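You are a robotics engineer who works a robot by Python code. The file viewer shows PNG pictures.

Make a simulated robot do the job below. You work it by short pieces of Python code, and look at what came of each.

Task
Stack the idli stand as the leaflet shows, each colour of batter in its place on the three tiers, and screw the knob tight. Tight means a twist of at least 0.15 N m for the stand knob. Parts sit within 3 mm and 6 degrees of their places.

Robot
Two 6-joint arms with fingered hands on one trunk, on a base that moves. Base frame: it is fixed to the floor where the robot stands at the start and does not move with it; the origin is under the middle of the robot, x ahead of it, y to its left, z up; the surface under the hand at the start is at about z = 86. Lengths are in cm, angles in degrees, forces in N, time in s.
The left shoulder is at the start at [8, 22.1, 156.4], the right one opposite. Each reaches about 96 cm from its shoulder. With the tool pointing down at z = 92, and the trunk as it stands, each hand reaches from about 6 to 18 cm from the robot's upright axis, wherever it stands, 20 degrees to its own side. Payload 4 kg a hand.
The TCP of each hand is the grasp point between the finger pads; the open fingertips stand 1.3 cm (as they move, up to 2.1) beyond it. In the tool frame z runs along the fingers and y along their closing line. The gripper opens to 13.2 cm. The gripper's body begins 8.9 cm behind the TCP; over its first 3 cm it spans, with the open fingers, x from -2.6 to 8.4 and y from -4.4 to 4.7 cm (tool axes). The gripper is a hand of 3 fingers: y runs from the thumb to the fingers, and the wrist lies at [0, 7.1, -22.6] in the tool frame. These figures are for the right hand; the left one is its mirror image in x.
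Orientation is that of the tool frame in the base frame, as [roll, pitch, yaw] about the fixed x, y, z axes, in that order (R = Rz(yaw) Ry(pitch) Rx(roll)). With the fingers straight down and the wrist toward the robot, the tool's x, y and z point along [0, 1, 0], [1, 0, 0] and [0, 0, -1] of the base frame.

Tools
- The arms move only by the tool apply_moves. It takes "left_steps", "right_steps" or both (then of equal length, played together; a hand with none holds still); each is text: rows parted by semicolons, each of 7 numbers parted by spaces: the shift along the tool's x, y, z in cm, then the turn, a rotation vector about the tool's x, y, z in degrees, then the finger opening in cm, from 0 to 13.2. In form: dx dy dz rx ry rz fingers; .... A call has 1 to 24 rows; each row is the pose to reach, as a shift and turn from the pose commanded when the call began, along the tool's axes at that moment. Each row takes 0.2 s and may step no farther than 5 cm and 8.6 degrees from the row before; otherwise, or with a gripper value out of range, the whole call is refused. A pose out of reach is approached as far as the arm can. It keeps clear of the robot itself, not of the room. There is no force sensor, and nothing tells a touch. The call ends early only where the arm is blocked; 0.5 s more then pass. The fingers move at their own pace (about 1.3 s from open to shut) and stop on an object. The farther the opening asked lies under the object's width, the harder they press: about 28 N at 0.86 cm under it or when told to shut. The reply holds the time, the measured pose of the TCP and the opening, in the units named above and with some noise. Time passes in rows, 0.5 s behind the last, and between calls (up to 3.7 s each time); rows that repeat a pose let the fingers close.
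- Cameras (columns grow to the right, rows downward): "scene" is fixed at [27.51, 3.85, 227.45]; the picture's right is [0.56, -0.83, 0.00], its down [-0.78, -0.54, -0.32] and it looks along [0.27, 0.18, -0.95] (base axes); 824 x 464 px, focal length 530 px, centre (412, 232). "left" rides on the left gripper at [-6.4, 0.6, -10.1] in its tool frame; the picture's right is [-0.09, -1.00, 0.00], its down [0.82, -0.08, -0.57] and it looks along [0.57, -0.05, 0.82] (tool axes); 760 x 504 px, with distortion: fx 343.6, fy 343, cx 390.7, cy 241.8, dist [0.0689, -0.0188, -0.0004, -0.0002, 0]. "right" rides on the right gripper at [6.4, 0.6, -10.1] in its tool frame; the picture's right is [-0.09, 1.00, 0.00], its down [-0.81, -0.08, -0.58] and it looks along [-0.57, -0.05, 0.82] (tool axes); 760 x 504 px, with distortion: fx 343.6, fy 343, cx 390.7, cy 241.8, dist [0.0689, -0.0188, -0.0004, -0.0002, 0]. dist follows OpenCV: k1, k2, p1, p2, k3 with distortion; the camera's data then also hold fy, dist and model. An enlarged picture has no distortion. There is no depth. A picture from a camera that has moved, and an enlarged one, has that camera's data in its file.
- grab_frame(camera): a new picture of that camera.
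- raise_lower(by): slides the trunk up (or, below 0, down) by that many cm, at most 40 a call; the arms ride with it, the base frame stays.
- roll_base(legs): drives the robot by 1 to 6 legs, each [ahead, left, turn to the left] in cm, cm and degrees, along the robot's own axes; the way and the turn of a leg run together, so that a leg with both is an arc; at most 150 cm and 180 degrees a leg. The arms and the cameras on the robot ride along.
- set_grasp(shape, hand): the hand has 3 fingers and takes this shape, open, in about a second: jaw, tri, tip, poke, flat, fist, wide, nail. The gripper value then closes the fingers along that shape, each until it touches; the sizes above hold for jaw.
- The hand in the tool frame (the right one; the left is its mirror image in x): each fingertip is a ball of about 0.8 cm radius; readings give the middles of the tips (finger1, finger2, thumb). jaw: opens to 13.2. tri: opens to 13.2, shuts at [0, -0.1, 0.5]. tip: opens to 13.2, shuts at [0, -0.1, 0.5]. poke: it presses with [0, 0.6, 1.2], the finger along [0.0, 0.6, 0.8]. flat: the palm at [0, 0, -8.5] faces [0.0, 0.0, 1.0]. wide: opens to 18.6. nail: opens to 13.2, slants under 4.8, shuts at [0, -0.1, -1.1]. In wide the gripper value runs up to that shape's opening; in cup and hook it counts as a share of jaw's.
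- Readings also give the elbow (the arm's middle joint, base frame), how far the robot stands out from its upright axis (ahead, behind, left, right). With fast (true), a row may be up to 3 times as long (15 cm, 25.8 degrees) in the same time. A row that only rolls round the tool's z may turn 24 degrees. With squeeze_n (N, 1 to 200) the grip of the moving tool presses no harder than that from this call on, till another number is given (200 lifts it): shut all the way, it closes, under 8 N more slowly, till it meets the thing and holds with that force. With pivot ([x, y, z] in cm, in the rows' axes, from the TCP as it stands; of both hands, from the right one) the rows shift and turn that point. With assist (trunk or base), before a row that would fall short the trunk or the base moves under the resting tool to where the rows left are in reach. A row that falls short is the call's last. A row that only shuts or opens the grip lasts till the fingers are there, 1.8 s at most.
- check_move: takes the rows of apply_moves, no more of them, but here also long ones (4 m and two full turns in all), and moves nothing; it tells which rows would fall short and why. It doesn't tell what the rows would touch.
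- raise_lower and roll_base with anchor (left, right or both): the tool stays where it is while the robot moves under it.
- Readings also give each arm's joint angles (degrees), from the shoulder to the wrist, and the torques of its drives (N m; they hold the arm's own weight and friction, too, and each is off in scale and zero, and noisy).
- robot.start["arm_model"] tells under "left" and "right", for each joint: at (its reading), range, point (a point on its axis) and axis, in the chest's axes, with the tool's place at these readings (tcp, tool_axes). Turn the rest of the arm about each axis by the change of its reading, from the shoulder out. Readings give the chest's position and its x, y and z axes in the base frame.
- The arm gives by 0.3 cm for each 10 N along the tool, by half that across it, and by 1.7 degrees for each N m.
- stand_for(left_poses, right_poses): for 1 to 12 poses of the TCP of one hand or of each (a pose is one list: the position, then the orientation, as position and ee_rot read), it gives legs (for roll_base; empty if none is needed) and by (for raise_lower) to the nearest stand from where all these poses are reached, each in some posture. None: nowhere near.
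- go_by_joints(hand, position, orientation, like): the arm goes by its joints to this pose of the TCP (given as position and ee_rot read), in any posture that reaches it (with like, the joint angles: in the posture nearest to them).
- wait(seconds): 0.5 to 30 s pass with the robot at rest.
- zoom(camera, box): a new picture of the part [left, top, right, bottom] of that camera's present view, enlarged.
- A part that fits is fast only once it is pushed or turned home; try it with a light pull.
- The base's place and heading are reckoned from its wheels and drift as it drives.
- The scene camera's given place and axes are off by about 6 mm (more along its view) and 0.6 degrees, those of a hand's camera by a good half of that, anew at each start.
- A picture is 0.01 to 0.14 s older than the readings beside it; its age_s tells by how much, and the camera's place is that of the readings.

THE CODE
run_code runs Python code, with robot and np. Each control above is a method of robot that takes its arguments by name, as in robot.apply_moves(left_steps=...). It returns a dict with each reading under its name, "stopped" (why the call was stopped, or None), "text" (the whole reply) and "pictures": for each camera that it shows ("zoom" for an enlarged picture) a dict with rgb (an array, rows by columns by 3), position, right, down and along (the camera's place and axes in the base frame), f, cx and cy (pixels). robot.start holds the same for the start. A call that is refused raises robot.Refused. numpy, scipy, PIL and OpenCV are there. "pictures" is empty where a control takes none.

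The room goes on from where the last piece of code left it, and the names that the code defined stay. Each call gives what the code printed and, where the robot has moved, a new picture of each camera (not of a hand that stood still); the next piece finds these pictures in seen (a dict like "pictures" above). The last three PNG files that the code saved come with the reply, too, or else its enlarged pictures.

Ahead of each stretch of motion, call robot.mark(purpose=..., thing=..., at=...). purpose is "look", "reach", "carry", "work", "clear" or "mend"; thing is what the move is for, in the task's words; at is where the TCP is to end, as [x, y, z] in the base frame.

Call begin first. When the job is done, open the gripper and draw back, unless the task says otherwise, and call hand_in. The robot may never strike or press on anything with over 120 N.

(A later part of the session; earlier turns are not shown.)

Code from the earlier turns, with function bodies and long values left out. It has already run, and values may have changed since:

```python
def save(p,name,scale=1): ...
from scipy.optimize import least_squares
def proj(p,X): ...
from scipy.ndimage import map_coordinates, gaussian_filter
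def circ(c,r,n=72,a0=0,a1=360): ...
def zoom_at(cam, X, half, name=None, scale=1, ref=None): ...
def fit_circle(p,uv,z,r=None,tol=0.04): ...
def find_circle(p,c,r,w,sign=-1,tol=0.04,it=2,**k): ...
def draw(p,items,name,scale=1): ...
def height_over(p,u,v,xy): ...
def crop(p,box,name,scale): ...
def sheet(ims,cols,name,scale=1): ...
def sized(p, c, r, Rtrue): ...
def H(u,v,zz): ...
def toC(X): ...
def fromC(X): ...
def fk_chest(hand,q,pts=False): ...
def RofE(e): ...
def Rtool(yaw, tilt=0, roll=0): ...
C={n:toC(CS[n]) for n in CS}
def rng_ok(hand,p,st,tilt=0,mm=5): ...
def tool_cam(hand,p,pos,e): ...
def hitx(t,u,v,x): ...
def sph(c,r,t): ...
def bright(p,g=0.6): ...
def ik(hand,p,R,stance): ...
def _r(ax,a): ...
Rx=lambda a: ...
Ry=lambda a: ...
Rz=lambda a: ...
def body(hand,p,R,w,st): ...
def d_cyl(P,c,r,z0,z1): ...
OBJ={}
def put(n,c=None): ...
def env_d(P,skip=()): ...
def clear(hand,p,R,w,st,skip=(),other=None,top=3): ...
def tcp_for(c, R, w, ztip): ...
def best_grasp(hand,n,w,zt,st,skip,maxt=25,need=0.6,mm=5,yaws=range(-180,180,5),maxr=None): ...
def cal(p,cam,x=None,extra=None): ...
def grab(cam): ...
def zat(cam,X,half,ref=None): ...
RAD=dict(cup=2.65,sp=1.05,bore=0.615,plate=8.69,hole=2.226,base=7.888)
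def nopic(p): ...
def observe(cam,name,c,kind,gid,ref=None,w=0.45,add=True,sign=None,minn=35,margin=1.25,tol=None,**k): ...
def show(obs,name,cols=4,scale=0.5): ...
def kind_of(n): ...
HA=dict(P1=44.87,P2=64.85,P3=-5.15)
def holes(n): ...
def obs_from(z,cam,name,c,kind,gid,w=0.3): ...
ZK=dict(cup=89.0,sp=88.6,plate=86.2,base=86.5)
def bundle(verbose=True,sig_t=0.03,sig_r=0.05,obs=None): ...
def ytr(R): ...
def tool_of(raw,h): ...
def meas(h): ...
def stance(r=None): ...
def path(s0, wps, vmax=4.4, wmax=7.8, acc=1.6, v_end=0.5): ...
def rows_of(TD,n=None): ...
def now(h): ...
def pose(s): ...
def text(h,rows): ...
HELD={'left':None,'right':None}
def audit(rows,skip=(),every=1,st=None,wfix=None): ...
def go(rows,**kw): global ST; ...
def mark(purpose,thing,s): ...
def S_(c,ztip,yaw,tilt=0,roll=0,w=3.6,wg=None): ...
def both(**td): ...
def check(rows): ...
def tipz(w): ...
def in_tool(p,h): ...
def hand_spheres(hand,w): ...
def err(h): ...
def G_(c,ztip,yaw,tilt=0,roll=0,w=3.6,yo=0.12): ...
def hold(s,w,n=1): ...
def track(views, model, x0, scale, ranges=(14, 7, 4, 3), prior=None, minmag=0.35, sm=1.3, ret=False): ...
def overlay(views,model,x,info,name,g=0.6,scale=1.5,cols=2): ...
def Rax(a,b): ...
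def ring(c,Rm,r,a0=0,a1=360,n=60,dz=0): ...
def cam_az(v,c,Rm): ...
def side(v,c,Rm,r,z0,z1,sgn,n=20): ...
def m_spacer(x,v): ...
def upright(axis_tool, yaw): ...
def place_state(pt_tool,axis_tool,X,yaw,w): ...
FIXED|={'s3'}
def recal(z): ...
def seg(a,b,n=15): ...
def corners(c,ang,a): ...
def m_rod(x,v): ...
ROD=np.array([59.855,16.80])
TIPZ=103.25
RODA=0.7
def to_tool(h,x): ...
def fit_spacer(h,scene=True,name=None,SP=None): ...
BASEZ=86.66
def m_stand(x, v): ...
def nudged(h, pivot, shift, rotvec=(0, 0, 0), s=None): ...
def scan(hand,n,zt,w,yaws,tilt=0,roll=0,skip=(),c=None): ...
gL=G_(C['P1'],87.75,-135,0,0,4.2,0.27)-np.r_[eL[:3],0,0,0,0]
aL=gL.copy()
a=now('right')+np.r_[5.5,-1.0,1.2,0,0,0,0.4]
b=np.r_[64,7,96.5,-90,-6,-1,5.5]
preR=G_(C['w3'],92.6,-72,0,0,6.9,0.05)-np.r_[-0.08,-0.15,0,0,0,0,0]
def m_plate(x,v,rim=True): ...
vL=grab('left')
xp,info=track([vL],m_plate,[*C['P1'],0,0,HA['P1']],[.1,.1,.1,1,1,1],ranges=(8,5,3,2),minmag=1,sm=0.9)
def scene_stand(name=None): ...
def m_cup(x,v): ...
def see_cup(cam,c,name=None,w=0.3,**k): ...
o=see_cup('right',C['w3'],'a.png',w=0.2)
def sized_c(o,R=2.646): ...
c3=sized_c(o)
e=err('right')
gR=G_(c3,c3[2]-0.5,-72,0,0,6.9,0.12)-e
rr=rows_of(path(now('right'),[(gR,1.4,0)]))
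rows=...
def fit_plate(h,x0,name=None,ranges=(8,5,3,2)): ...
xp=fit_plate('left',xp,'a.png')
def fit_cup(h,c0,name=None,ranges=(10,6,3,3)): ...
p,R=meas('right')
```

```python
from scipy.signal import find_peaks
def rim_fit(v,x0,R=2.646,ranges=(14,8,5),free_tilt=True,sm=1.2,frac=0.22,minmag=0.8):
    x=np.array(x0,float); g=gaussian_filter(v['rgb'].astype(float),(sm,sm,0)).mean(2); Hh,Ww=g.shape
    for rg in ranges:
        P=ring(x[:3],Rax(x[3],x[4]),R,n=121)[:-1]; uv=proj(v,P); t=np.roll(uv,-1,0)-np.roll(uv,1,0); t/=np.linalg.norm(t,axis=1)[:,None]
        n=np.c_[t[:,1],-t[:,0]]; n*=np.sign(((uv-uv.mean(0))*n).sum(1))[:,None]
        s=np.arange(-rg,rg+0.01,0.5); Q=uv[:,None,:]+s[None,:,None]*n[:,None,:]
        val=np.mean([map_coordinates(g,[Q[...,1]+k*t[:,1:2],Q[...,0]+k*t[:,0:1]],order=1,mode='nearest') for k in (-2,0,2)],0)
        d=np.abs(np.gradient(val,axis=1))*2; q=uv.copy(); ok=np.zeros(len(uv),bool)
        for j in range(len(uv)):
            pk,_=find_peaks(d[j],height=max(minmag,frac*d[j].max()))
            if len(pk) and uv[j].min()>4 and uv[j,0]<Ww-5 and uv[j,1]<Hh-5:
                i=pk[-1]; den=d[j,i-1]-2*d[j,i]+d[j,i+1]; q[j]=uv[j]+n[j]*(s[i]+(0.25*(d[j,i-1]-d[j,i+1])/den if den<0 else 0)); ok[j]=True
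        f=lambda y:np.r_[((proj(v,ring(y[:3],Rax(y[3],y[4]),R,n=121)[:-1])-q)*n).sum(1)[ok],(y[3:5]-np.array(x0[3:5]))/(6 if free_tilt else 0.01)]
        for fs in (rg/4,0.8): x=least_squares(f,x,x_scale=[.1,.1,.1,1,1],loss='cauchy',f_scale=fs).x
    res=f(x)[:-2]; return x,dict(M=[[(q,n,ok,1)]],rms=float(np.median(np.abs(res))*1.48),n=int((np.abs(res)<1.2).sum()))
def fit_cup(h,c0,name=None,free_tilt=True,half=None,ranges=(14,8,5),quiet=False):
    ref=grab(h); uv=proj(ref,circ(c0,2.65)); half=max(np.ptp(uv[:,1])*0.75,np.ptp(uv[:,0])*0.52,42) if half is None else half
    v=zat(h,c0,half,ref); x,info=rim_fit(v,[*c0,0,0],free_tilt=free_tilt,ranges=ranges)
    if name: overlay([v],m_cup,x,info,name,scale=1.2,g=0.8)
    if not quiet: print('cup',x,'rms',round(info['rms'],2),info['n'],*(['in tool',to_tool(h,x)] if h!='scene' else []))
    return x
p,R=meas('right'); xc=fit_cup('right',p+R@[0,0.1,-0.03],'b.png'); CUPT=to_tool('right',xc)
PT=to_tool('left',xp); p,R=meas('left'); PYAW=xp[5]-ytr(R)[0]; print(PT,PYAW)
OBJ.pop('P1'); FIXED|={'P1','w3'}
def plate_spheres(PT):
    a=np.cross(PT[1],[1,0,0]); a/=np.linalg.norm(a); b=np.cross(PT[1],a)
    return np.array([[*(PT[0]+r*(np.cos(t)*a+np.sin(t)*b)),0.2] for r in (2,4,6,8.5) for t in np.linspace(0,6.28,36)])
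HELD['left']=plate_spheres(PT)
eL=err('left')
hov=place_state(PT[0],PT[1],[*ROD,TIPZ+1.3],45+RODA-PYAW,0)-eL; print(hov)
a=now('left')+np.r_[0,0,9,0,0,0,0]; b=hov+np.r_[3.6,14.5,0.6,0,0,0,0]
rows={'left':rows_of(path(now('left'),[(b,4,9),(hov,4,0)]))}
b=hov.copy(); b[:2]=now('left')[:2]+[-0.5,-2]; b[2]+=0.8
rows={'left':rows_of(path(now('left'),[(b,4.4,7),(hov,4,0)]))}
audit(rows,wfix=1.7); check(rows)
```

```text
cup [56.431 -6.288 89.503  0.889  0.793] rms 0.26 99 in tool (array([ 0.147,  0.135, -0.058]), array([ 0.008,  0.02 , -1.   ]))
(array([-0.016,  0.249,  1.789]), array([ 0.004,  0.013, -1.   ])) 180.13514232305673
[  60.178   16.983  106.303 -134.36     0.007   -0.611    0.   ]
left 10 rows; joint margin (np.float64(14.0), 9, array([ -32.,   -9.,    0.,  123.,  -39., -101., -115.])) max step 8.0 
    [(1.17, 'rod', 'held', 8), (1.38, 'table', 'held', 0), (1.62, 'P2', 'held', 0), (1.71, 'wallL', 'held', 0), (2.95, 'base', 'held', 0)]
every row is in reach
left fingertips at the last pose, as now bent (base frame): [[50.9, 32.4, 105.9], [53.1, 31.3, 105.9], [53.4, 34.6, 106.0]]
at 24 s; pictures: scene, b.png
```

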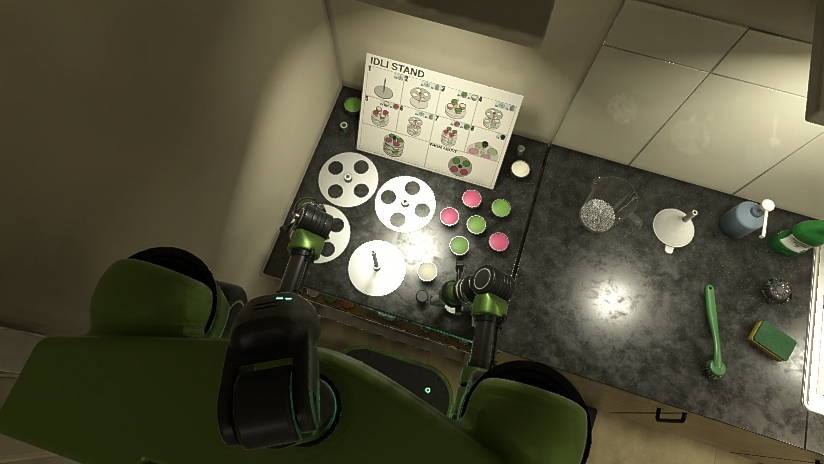

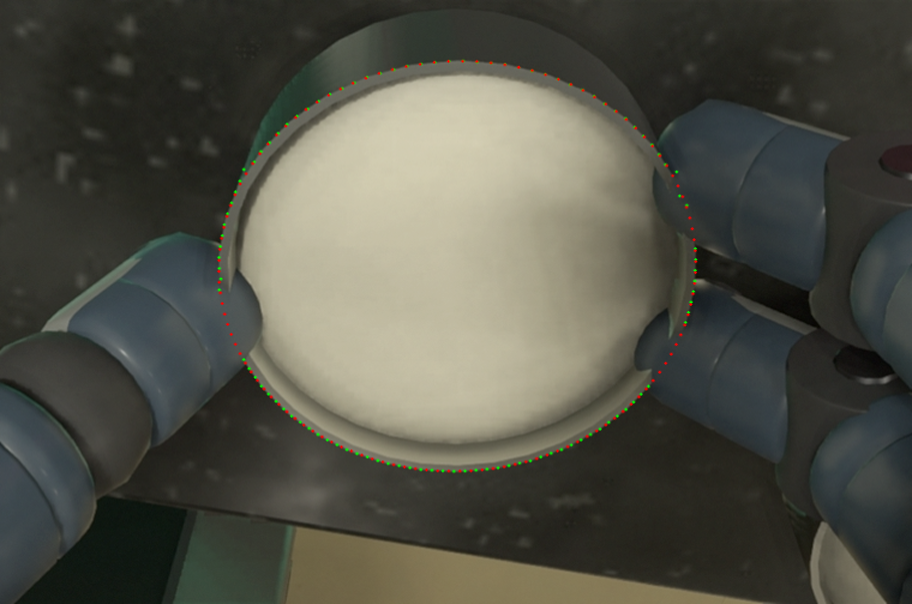

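```python
mark('carry','first plate',hov)
r=go(rows)
def plate_guess(h):
    p,R=meas(h); ax=R@PT[1]; return np.r_[p+R@PT[0],-np.degrees(ax[1]),np.degrees(ax[0]),ytr(R)[0]+PYAW]
xp=fit_plate('left',plate_guess('left'),'a.png')
zs=zat('scene',[*ROD,100],50); draw(zs,[(proj(zs,P),(255,0,0)) for P,_,_ in m_plate(xp,zs)],'b.png',2)
zh=zat('left',[*ROD,90],70); save(bright(zh,0.7),'c.png',1.6)
```

```text
left t 26.7 at [ 59.941  16.905 106.184] [-134.528   -0.015   -0.454] err [-0.237 -0.079 -0.119] [ 0.127 -0.094 -0.168] grip 1.69 [[-1.17, 1.63, 0.47], [1.21, 1.56, 0.46], [-0.06, -1.55, 0.24]] chest 156.45
plate [ 59.766  16.746 104.386   1.891  -1.401  45.319] rms 0.48 276
at 27 s; pictures: scene, left, a.png, b.png, c.png
```

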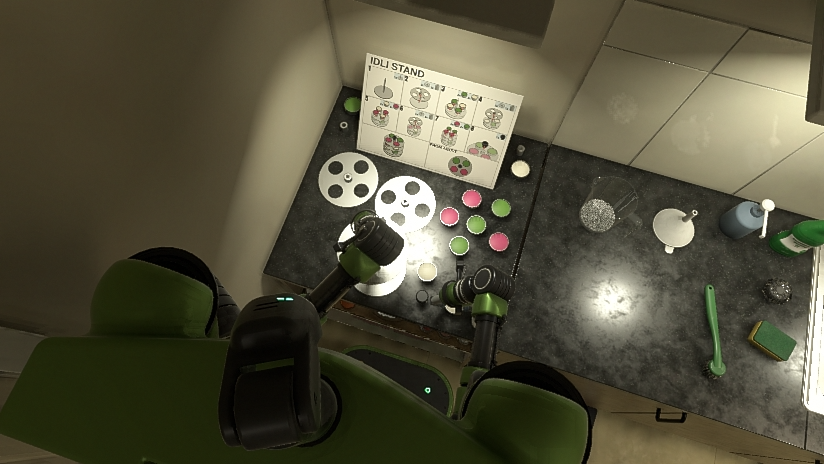

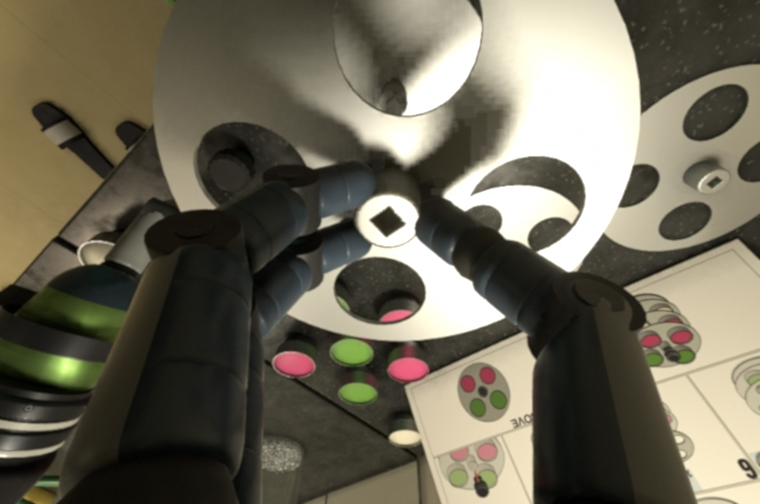

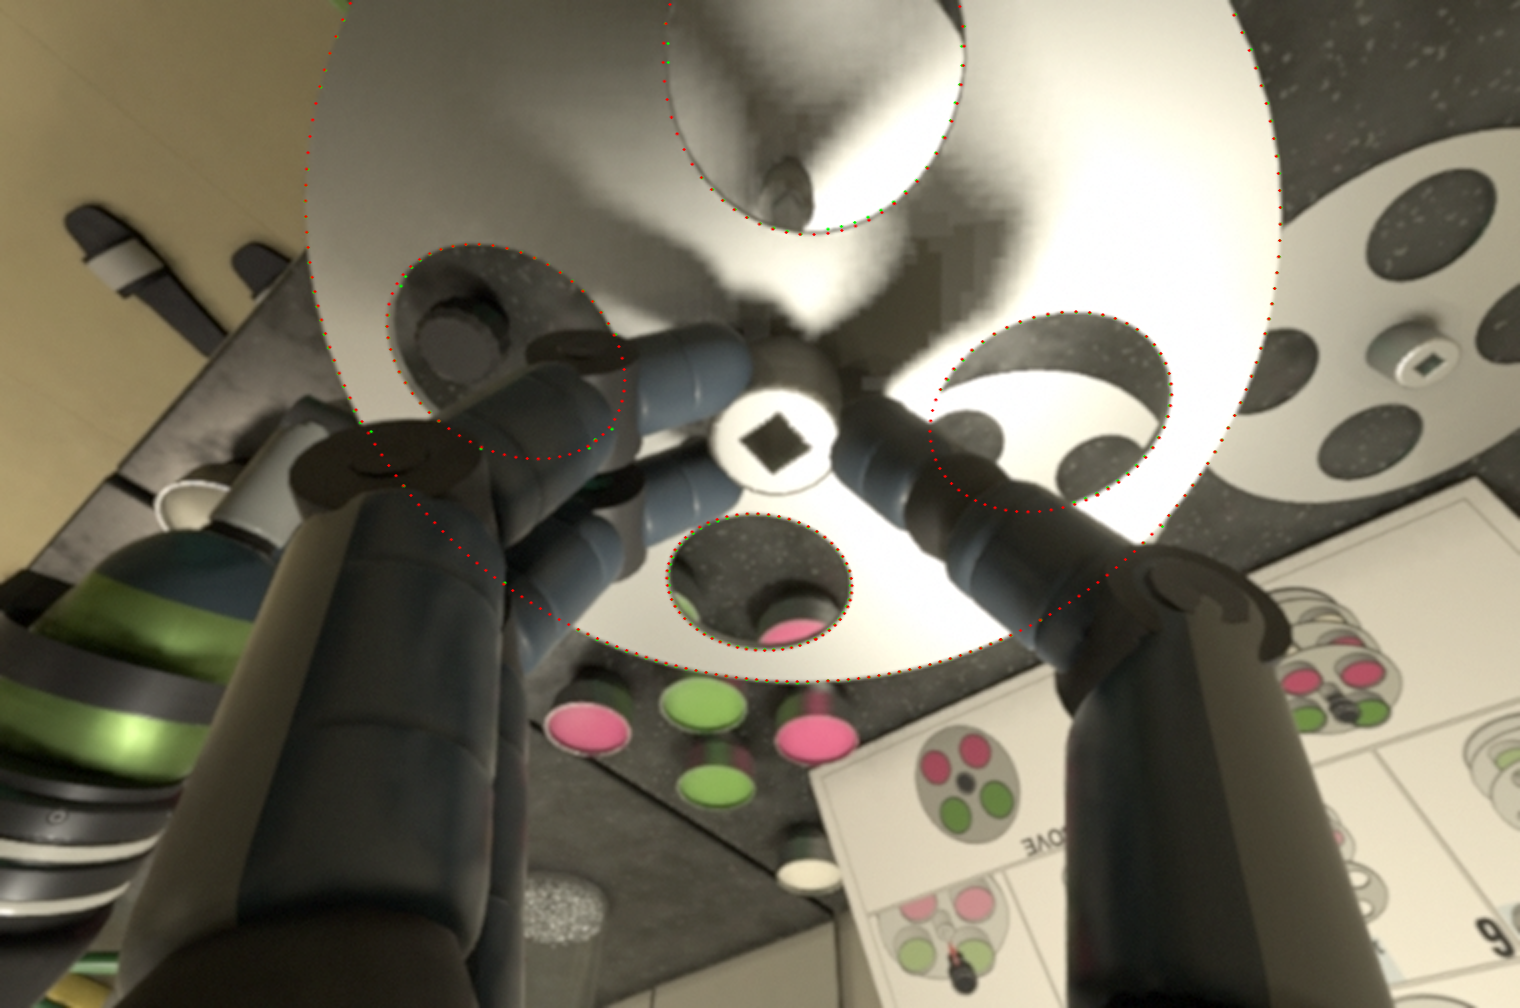

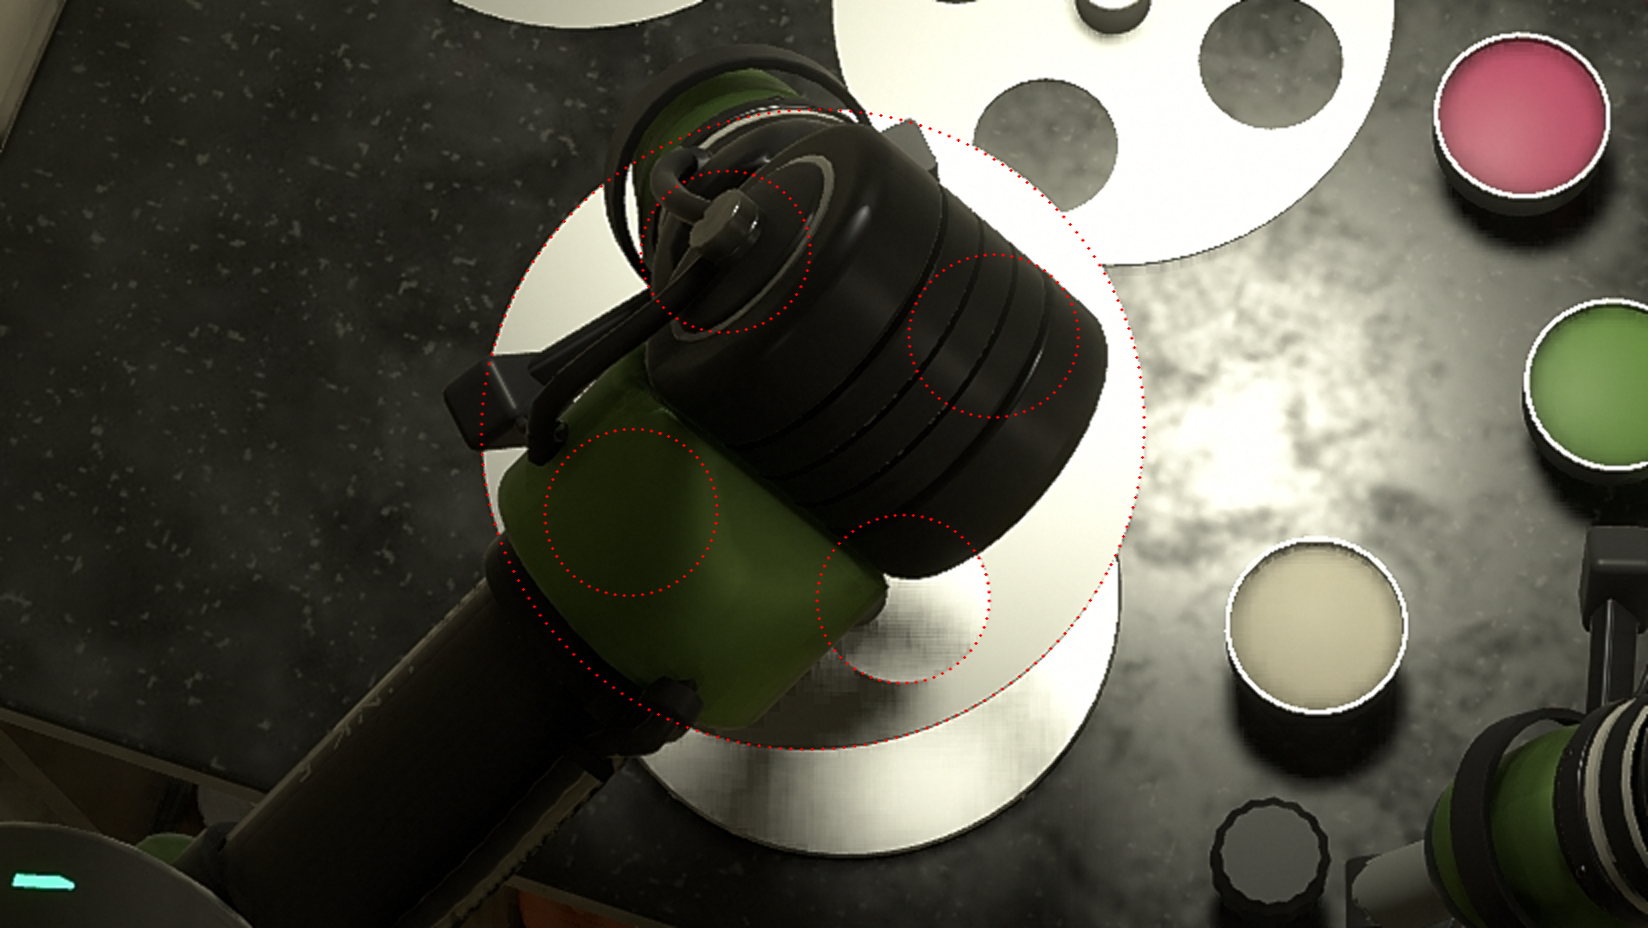

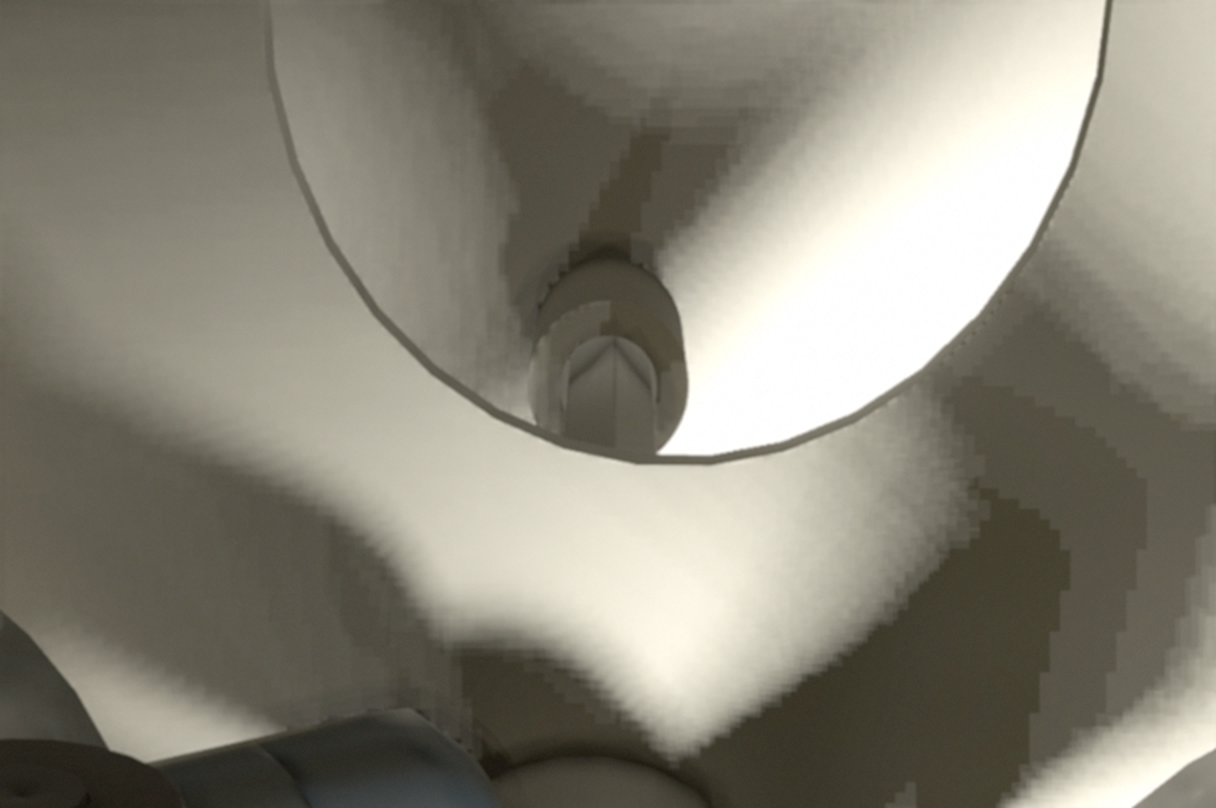

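```python
ROD=np.array([59.882,16.824])
def m_joint(x,v):
    # x: plate pose (6), hand camera's place error (3)
    d=x[6:9] if v['cam']!='scene' else np.zeros(3)
    out=[] if v.get('noplate') else [(P-d,s,w) for P,s,w in m_plate(x,v)]
    for P,w in v.get('land',[]): out.append((P-d,0,w))
    return out
def landmarks(names):
    L=[]
    for n in names:
        if n[0]=='P': L+=[(ring(C[n],np.eye(3),8.69,n=120),1)]+[(ring(h_,np.eye(3),2.238,n=40),1) for h_ in holes(n)]
        else: L.append((ring(C[n],np.eye(3),2.65,n=50),1))
    return L
def joint_plate(h,land,name=None,extra=(),x0=None):
    x0=fit_plate(h,plate_guess(h) if x0 is None else x0); ref=grab(h)
    V=[ref,zat('scene',x0[:3],48)]
    for names,half in land:
        z=zat(h,np.mean([C[n] for n in names],0),half,ref); z['noplate']=1; z['land']=landmarks(names); V.append(z)
    V+=list(extra)
    x,info=track(V,m_joint,np.r_[x0,0,0,0],[.1,.1,.1,1,1,1,.1,.1,.1],ranges=(7,4,3,2),prior=[9,9,9,99,99,99,.1,.1,.1],minmag=1,sm=1.0)
    if name: overlay(V,m_joint,x,info,name,scale=1.2,g=0.8)
    print('joint',x,'rms',round(info['rms'],2),info['n'],'off rod',x[:2]-ROD,'sd',info['sd'][:3])
    return x
xj=joint_plate('left',[(['P2'],110),(['p2','g3','g2','p1'],62)],'a.png')
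xs_=joint_plate('left',[])
```

```text
plate [ 59.772  16.751 104.385   1.797  -1.325  45.281] rms 0.42 275
joint [ 59.77   16.743 104.387   2.018  -1.529  45.402   0.012   0.01    0.006] rms 0.64 888 off rod [-0.112 -0.081] sd [0.008 0.007 0.011]
plate [ 59.772  16.749 104.385   1.821  -1.34   45.298] rms 0.45 275
joint [ 59.727  16.711 104.528   1.859  -1.434  45.379  -0.036  -0.035   0.144] rms 0.5 507 off rod [-0.155 -0.113] sd [0.03  0.018 0.108]
at 27 s; pictures: a.png
```

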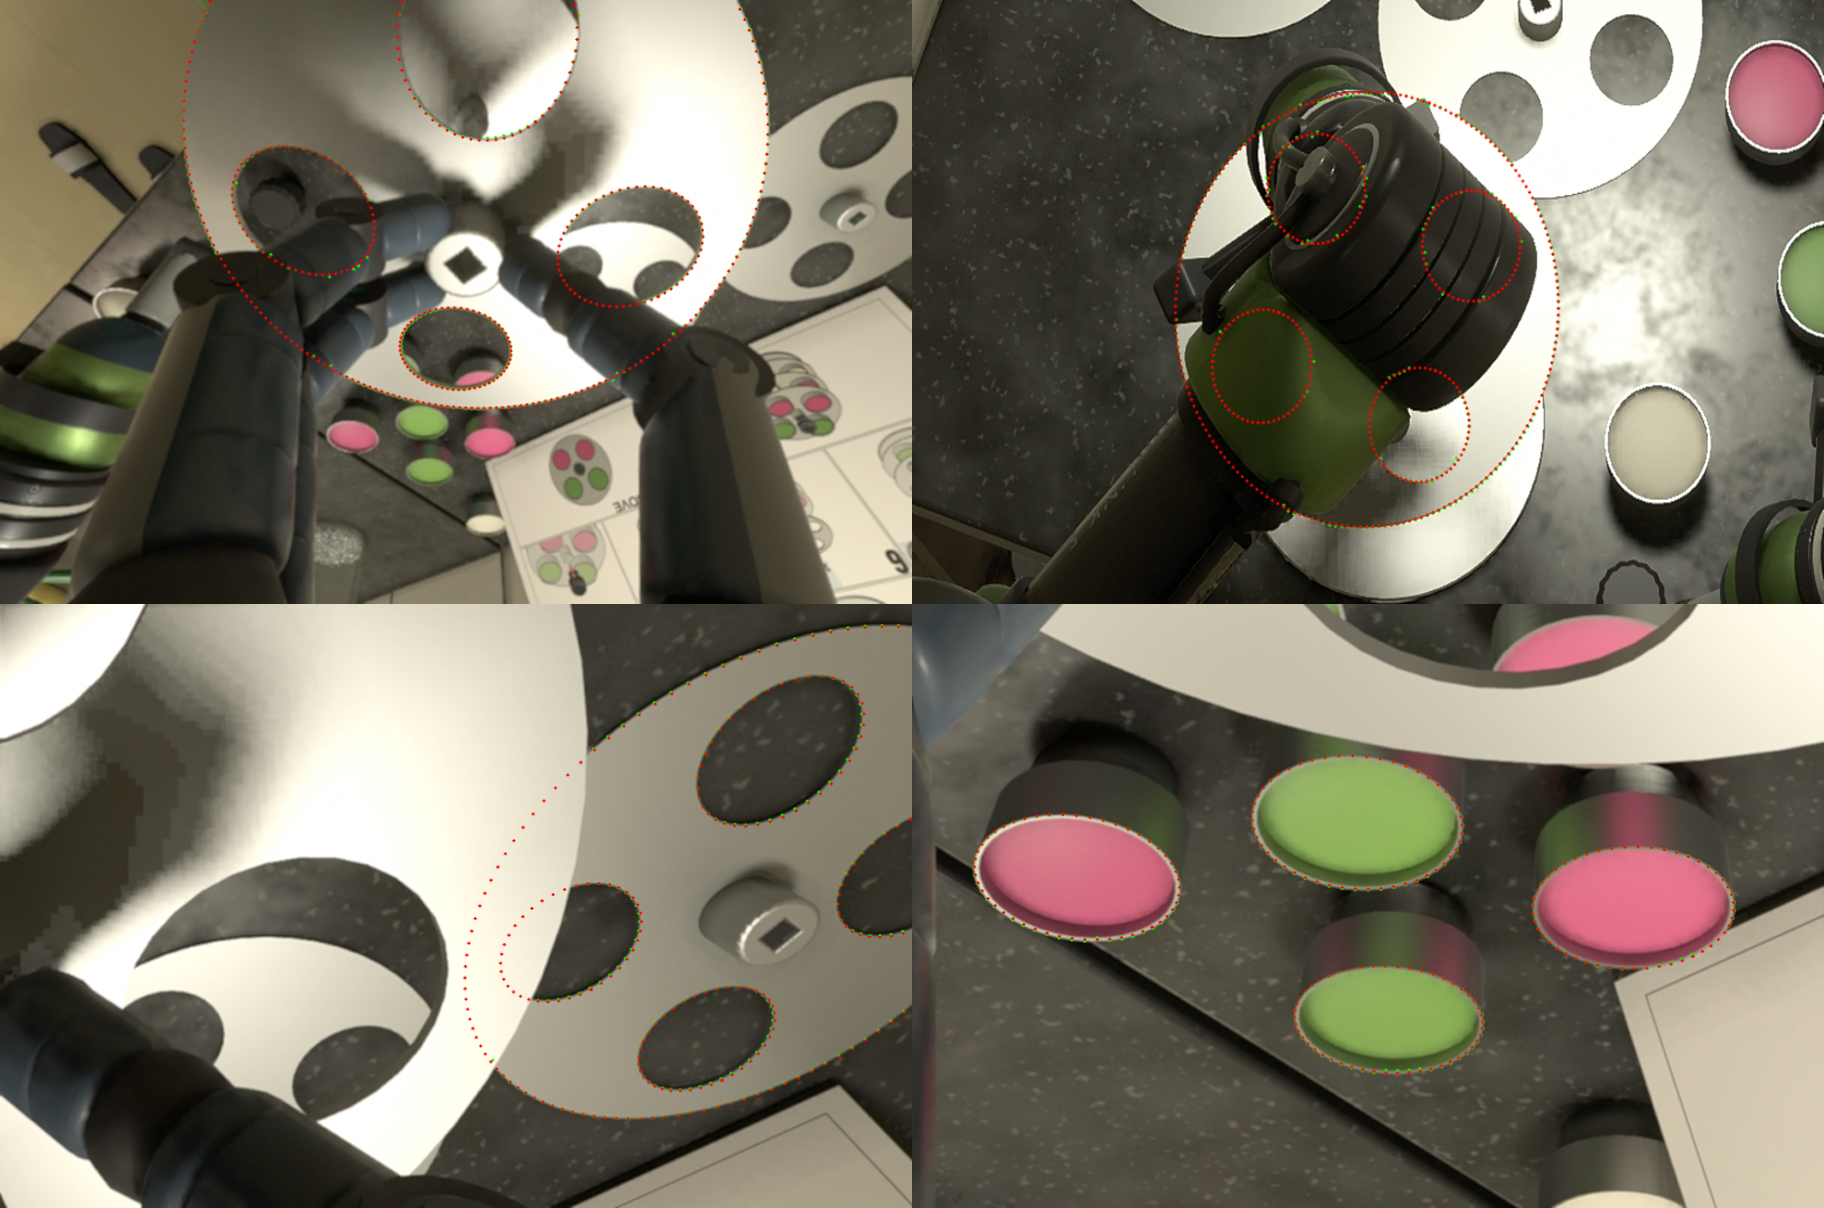

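```python
def fix_to(h,x,target,yaw=None,gain_tilt=1.0):
    # commanded state that brings a part seen at x (point, tilts, yaw) to target, upright
    piv=np.array(x[:3])-err(h)[:3]
    return nudged(h,piv,np.array(target)-np.array(x[:3]),[-x[3]*gain_tilt,-x[4]*gain_tilt,0 if yaw is None else yaw-x[5]])
PT=to_tool('left',xp)
t1=fix_to('left',xj,[*ROD,102.15],45+RODA)
up=lambda s,d: np.array(s,float)+np.r_[0,0,d,0,0,0,0]
rr=np.array([0.5*(now('left')+up(t1,1.8)),up(t1,1.7),up(t1,1.2),up(t1,0.6),t1]); print(rr)
mark('carry','first plate',t1)
r=go({'left':rr})
xj=joint_plate('left',[(['P2'],110),(['p2','g3','g2','p1'],62)],'a.png')
```

```text
[[  60.257   17.056  106.078 -134.207    0.163   -1.867    0.   ]
 [  60.337   17.128  105.754 -134.055    0.318   -3.124    0.   ]
 [  60.337   17.128  105.254 -134.055    0.318   -3.124    0.   ]
 [  60.337   17.128  104.654 -134.055    0.318   -3.124    0.   ]
 [  60.337   17.128  104.054 -134.055    0.318   -3.124    0.   ]]
left t 28.1 at [ 60.241  17.108 104.113] [-134.082    0.276   -2.962] err [-0.096 -0.021  0.059] [ 0.146 -0.081 -0.026] grip 1.69 [[-1.17, 1.63, 0.47], [1.21, 1.56, 0.46], [-0.06, -1.55, 0.24]] chest 156.45
plate [ 60.034  16.898 102.324  -0.252   0.339  45.663] rms 0.42 283
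joint [ 59.836  16.874 102.286  -0.481   0.576  45.464  -0.222  -0.047  -0.045] rms 0.58 845 off rod [-0.046  0.05 ] sd [0.008 0.007 0.01 ]
at 28 s; pictures: scene, left, a.png
```

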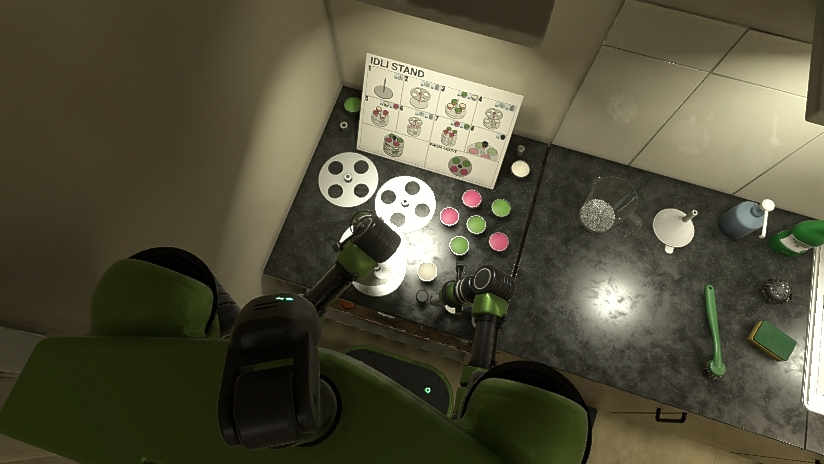

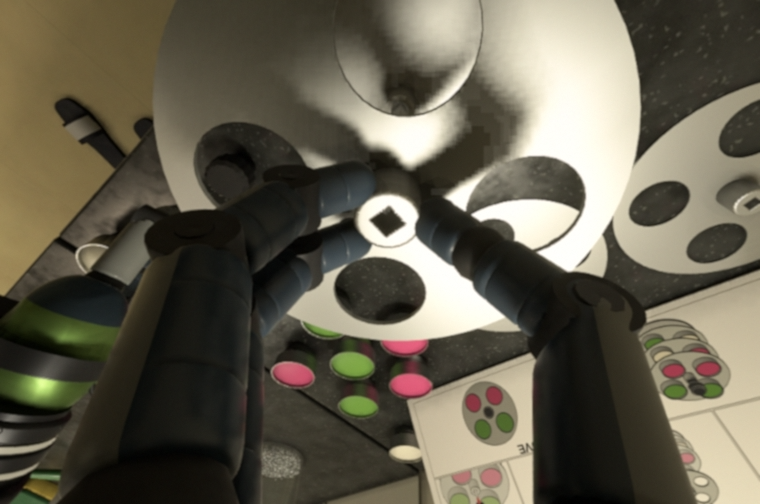

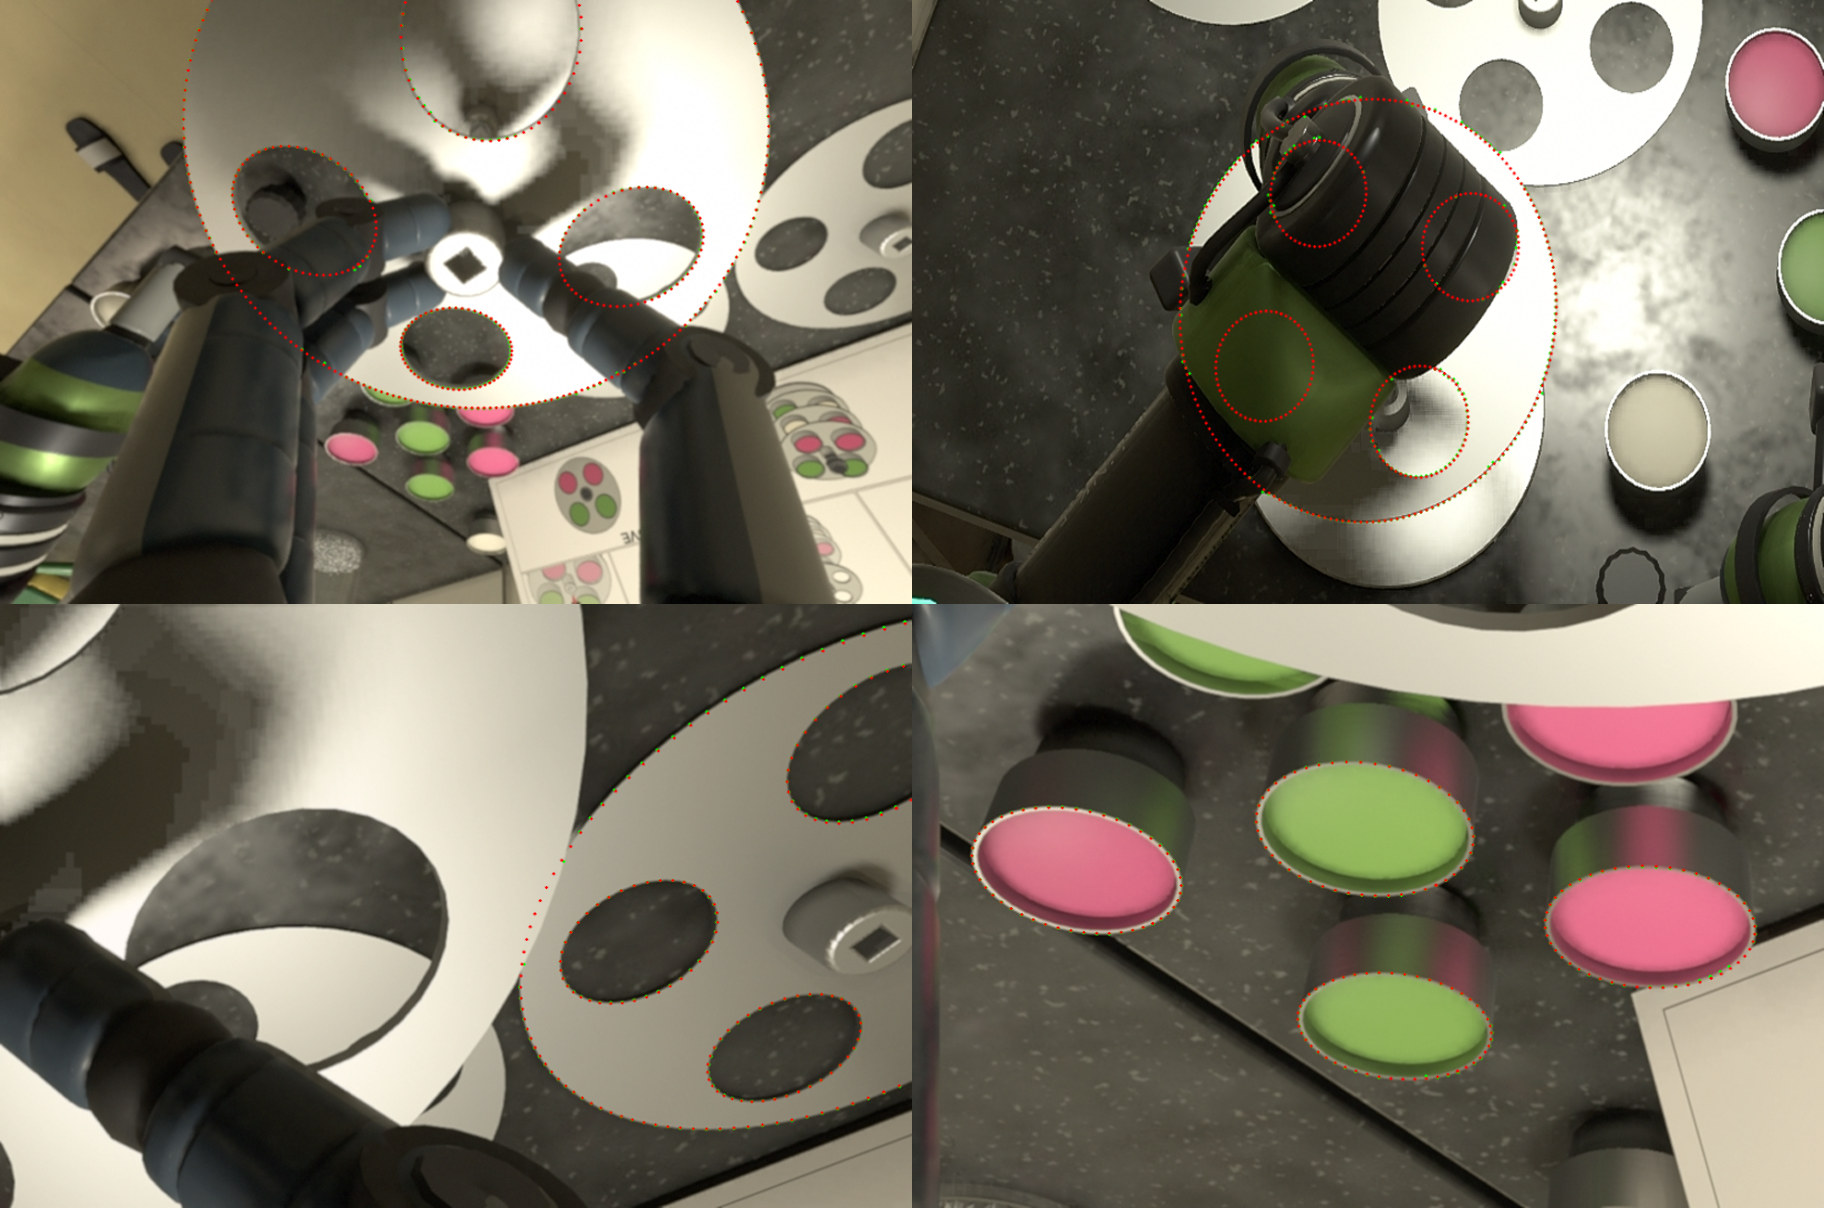

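```python
piv=xj[:3]+np.array([0.15,0.07,0])
s1_=nudged('left',piv,[0.045,-0.05,-0.2],[0.25,-0.3,0.15])
rr=np.array([up(s1_,-d) for d in (0,0.25,0.55,0.95,1.4,1.8)])
r=go({'left':rr})
xj=joint_plate('left',[(['P2'],110),(['p2','g3','g2','p1'],62)],None)
xp=fit_plate('left',plate_guess('left')); print(to_tool('left',xp),PT)
z=zat('left',xp[:3]+[0,0,2],45); save(z,'a.png',1.3)
```

```text
left t 29.9 at [ 60.197  16.97  102.043] [-133.794    0.27    -2.927] err [-0.176 -0.102 -0.014] [-0.075  0.198  0.111] grip 1.63 [[-1.17, 1.63, 0.47], [1.23, 1.57, 0.53], [-0.06, -1.55, 0.24]] chest 156.45
plate [ 59.985  16.777 100.248  -0.463   1.031  45.618] rms 0.41 287
joint [ 59.904  16.829 100.39   -0.112   0.703  45.753  -0.052   0.081   0.149] rms 0.48 846 off rod [0.022 0.005] sd [0.008 0.006 0.009]
plate [ 59.981  16.773 100.248  -0.399   0.979  45.646] rms 0.41 291
(array([-0.028,  0.199,  1.808]), array([ 0.012,  0.034, -0.999])) (array([-0.012,  0.222,  1.8  ]), array([ 0.005,  0.049, -0.999]))
at 30 s; pictures: scene, left, a.png
```

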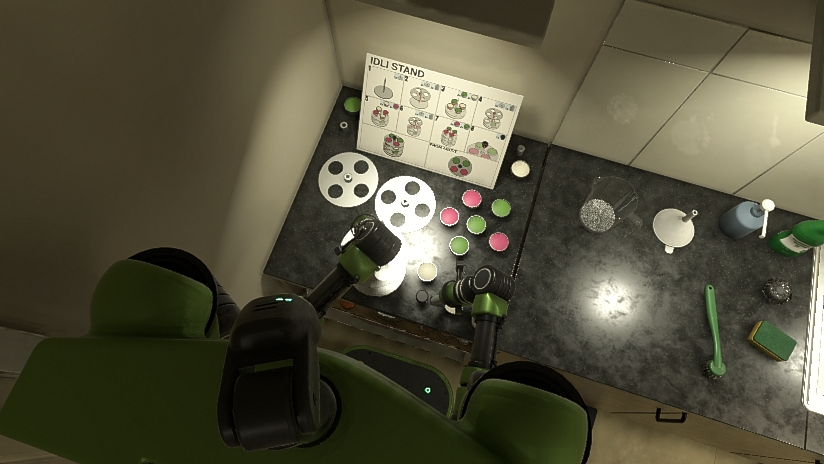

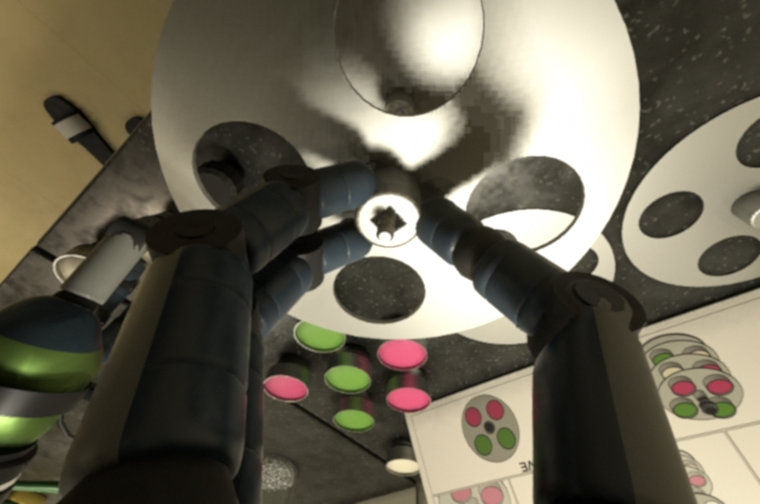

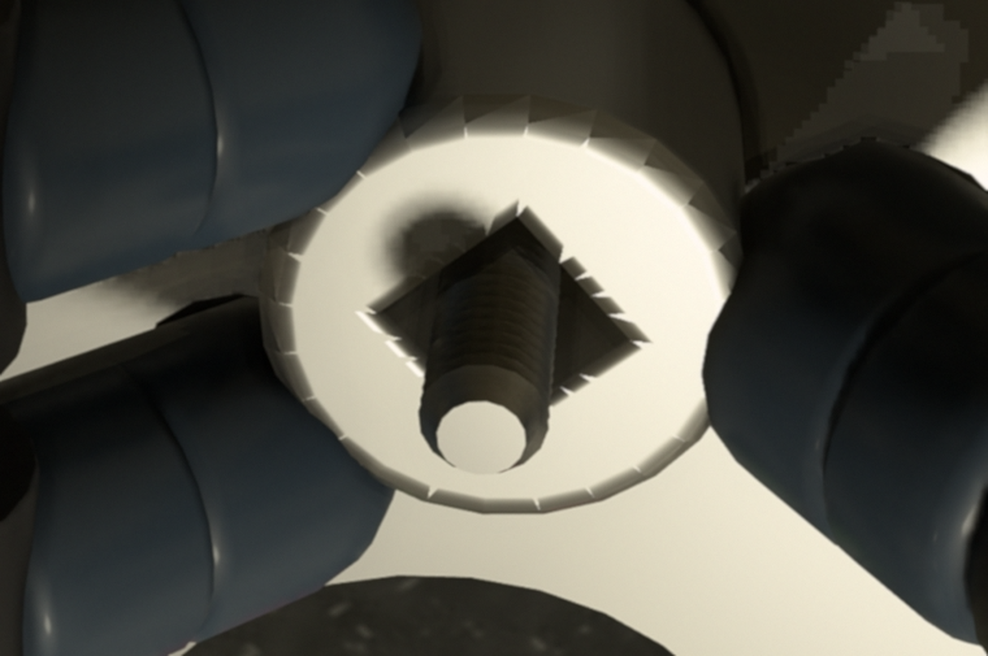

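```python
t2=now('left')+np.r_[-0.02,0,-7.15,0,0,0,0]
rr=rows_of(path(now('left'),[(t2,1.5,0)])); rr=np.vstack([rr,hold(t2,4.0)])
mark('carry','first plate',t2)
r=go({'left':rr}); HELD['left']=None
xp=fit_plate('left',np.r_[ROD,89.7,0,0,45.7],'a.png',ranges=(10,6,3,2))
```

```text
left t 32.2 at [60.203 16.973 95.001] [-133.744    0.256   -2.869] err [-0.149 -0.098  0.095] [-0.024  0.168  0.162] grip 3.92 [[-1.17, 2.66, 0.54], [1.21, 2.73, 0.52], [0.0, -2.9, 0.39]] chest 156.45
plate [59.998 16.837 89.735 -0.023  0.002 43.424] rms 0.38 271
at 32 s; pictures: scene, left, a.png
```

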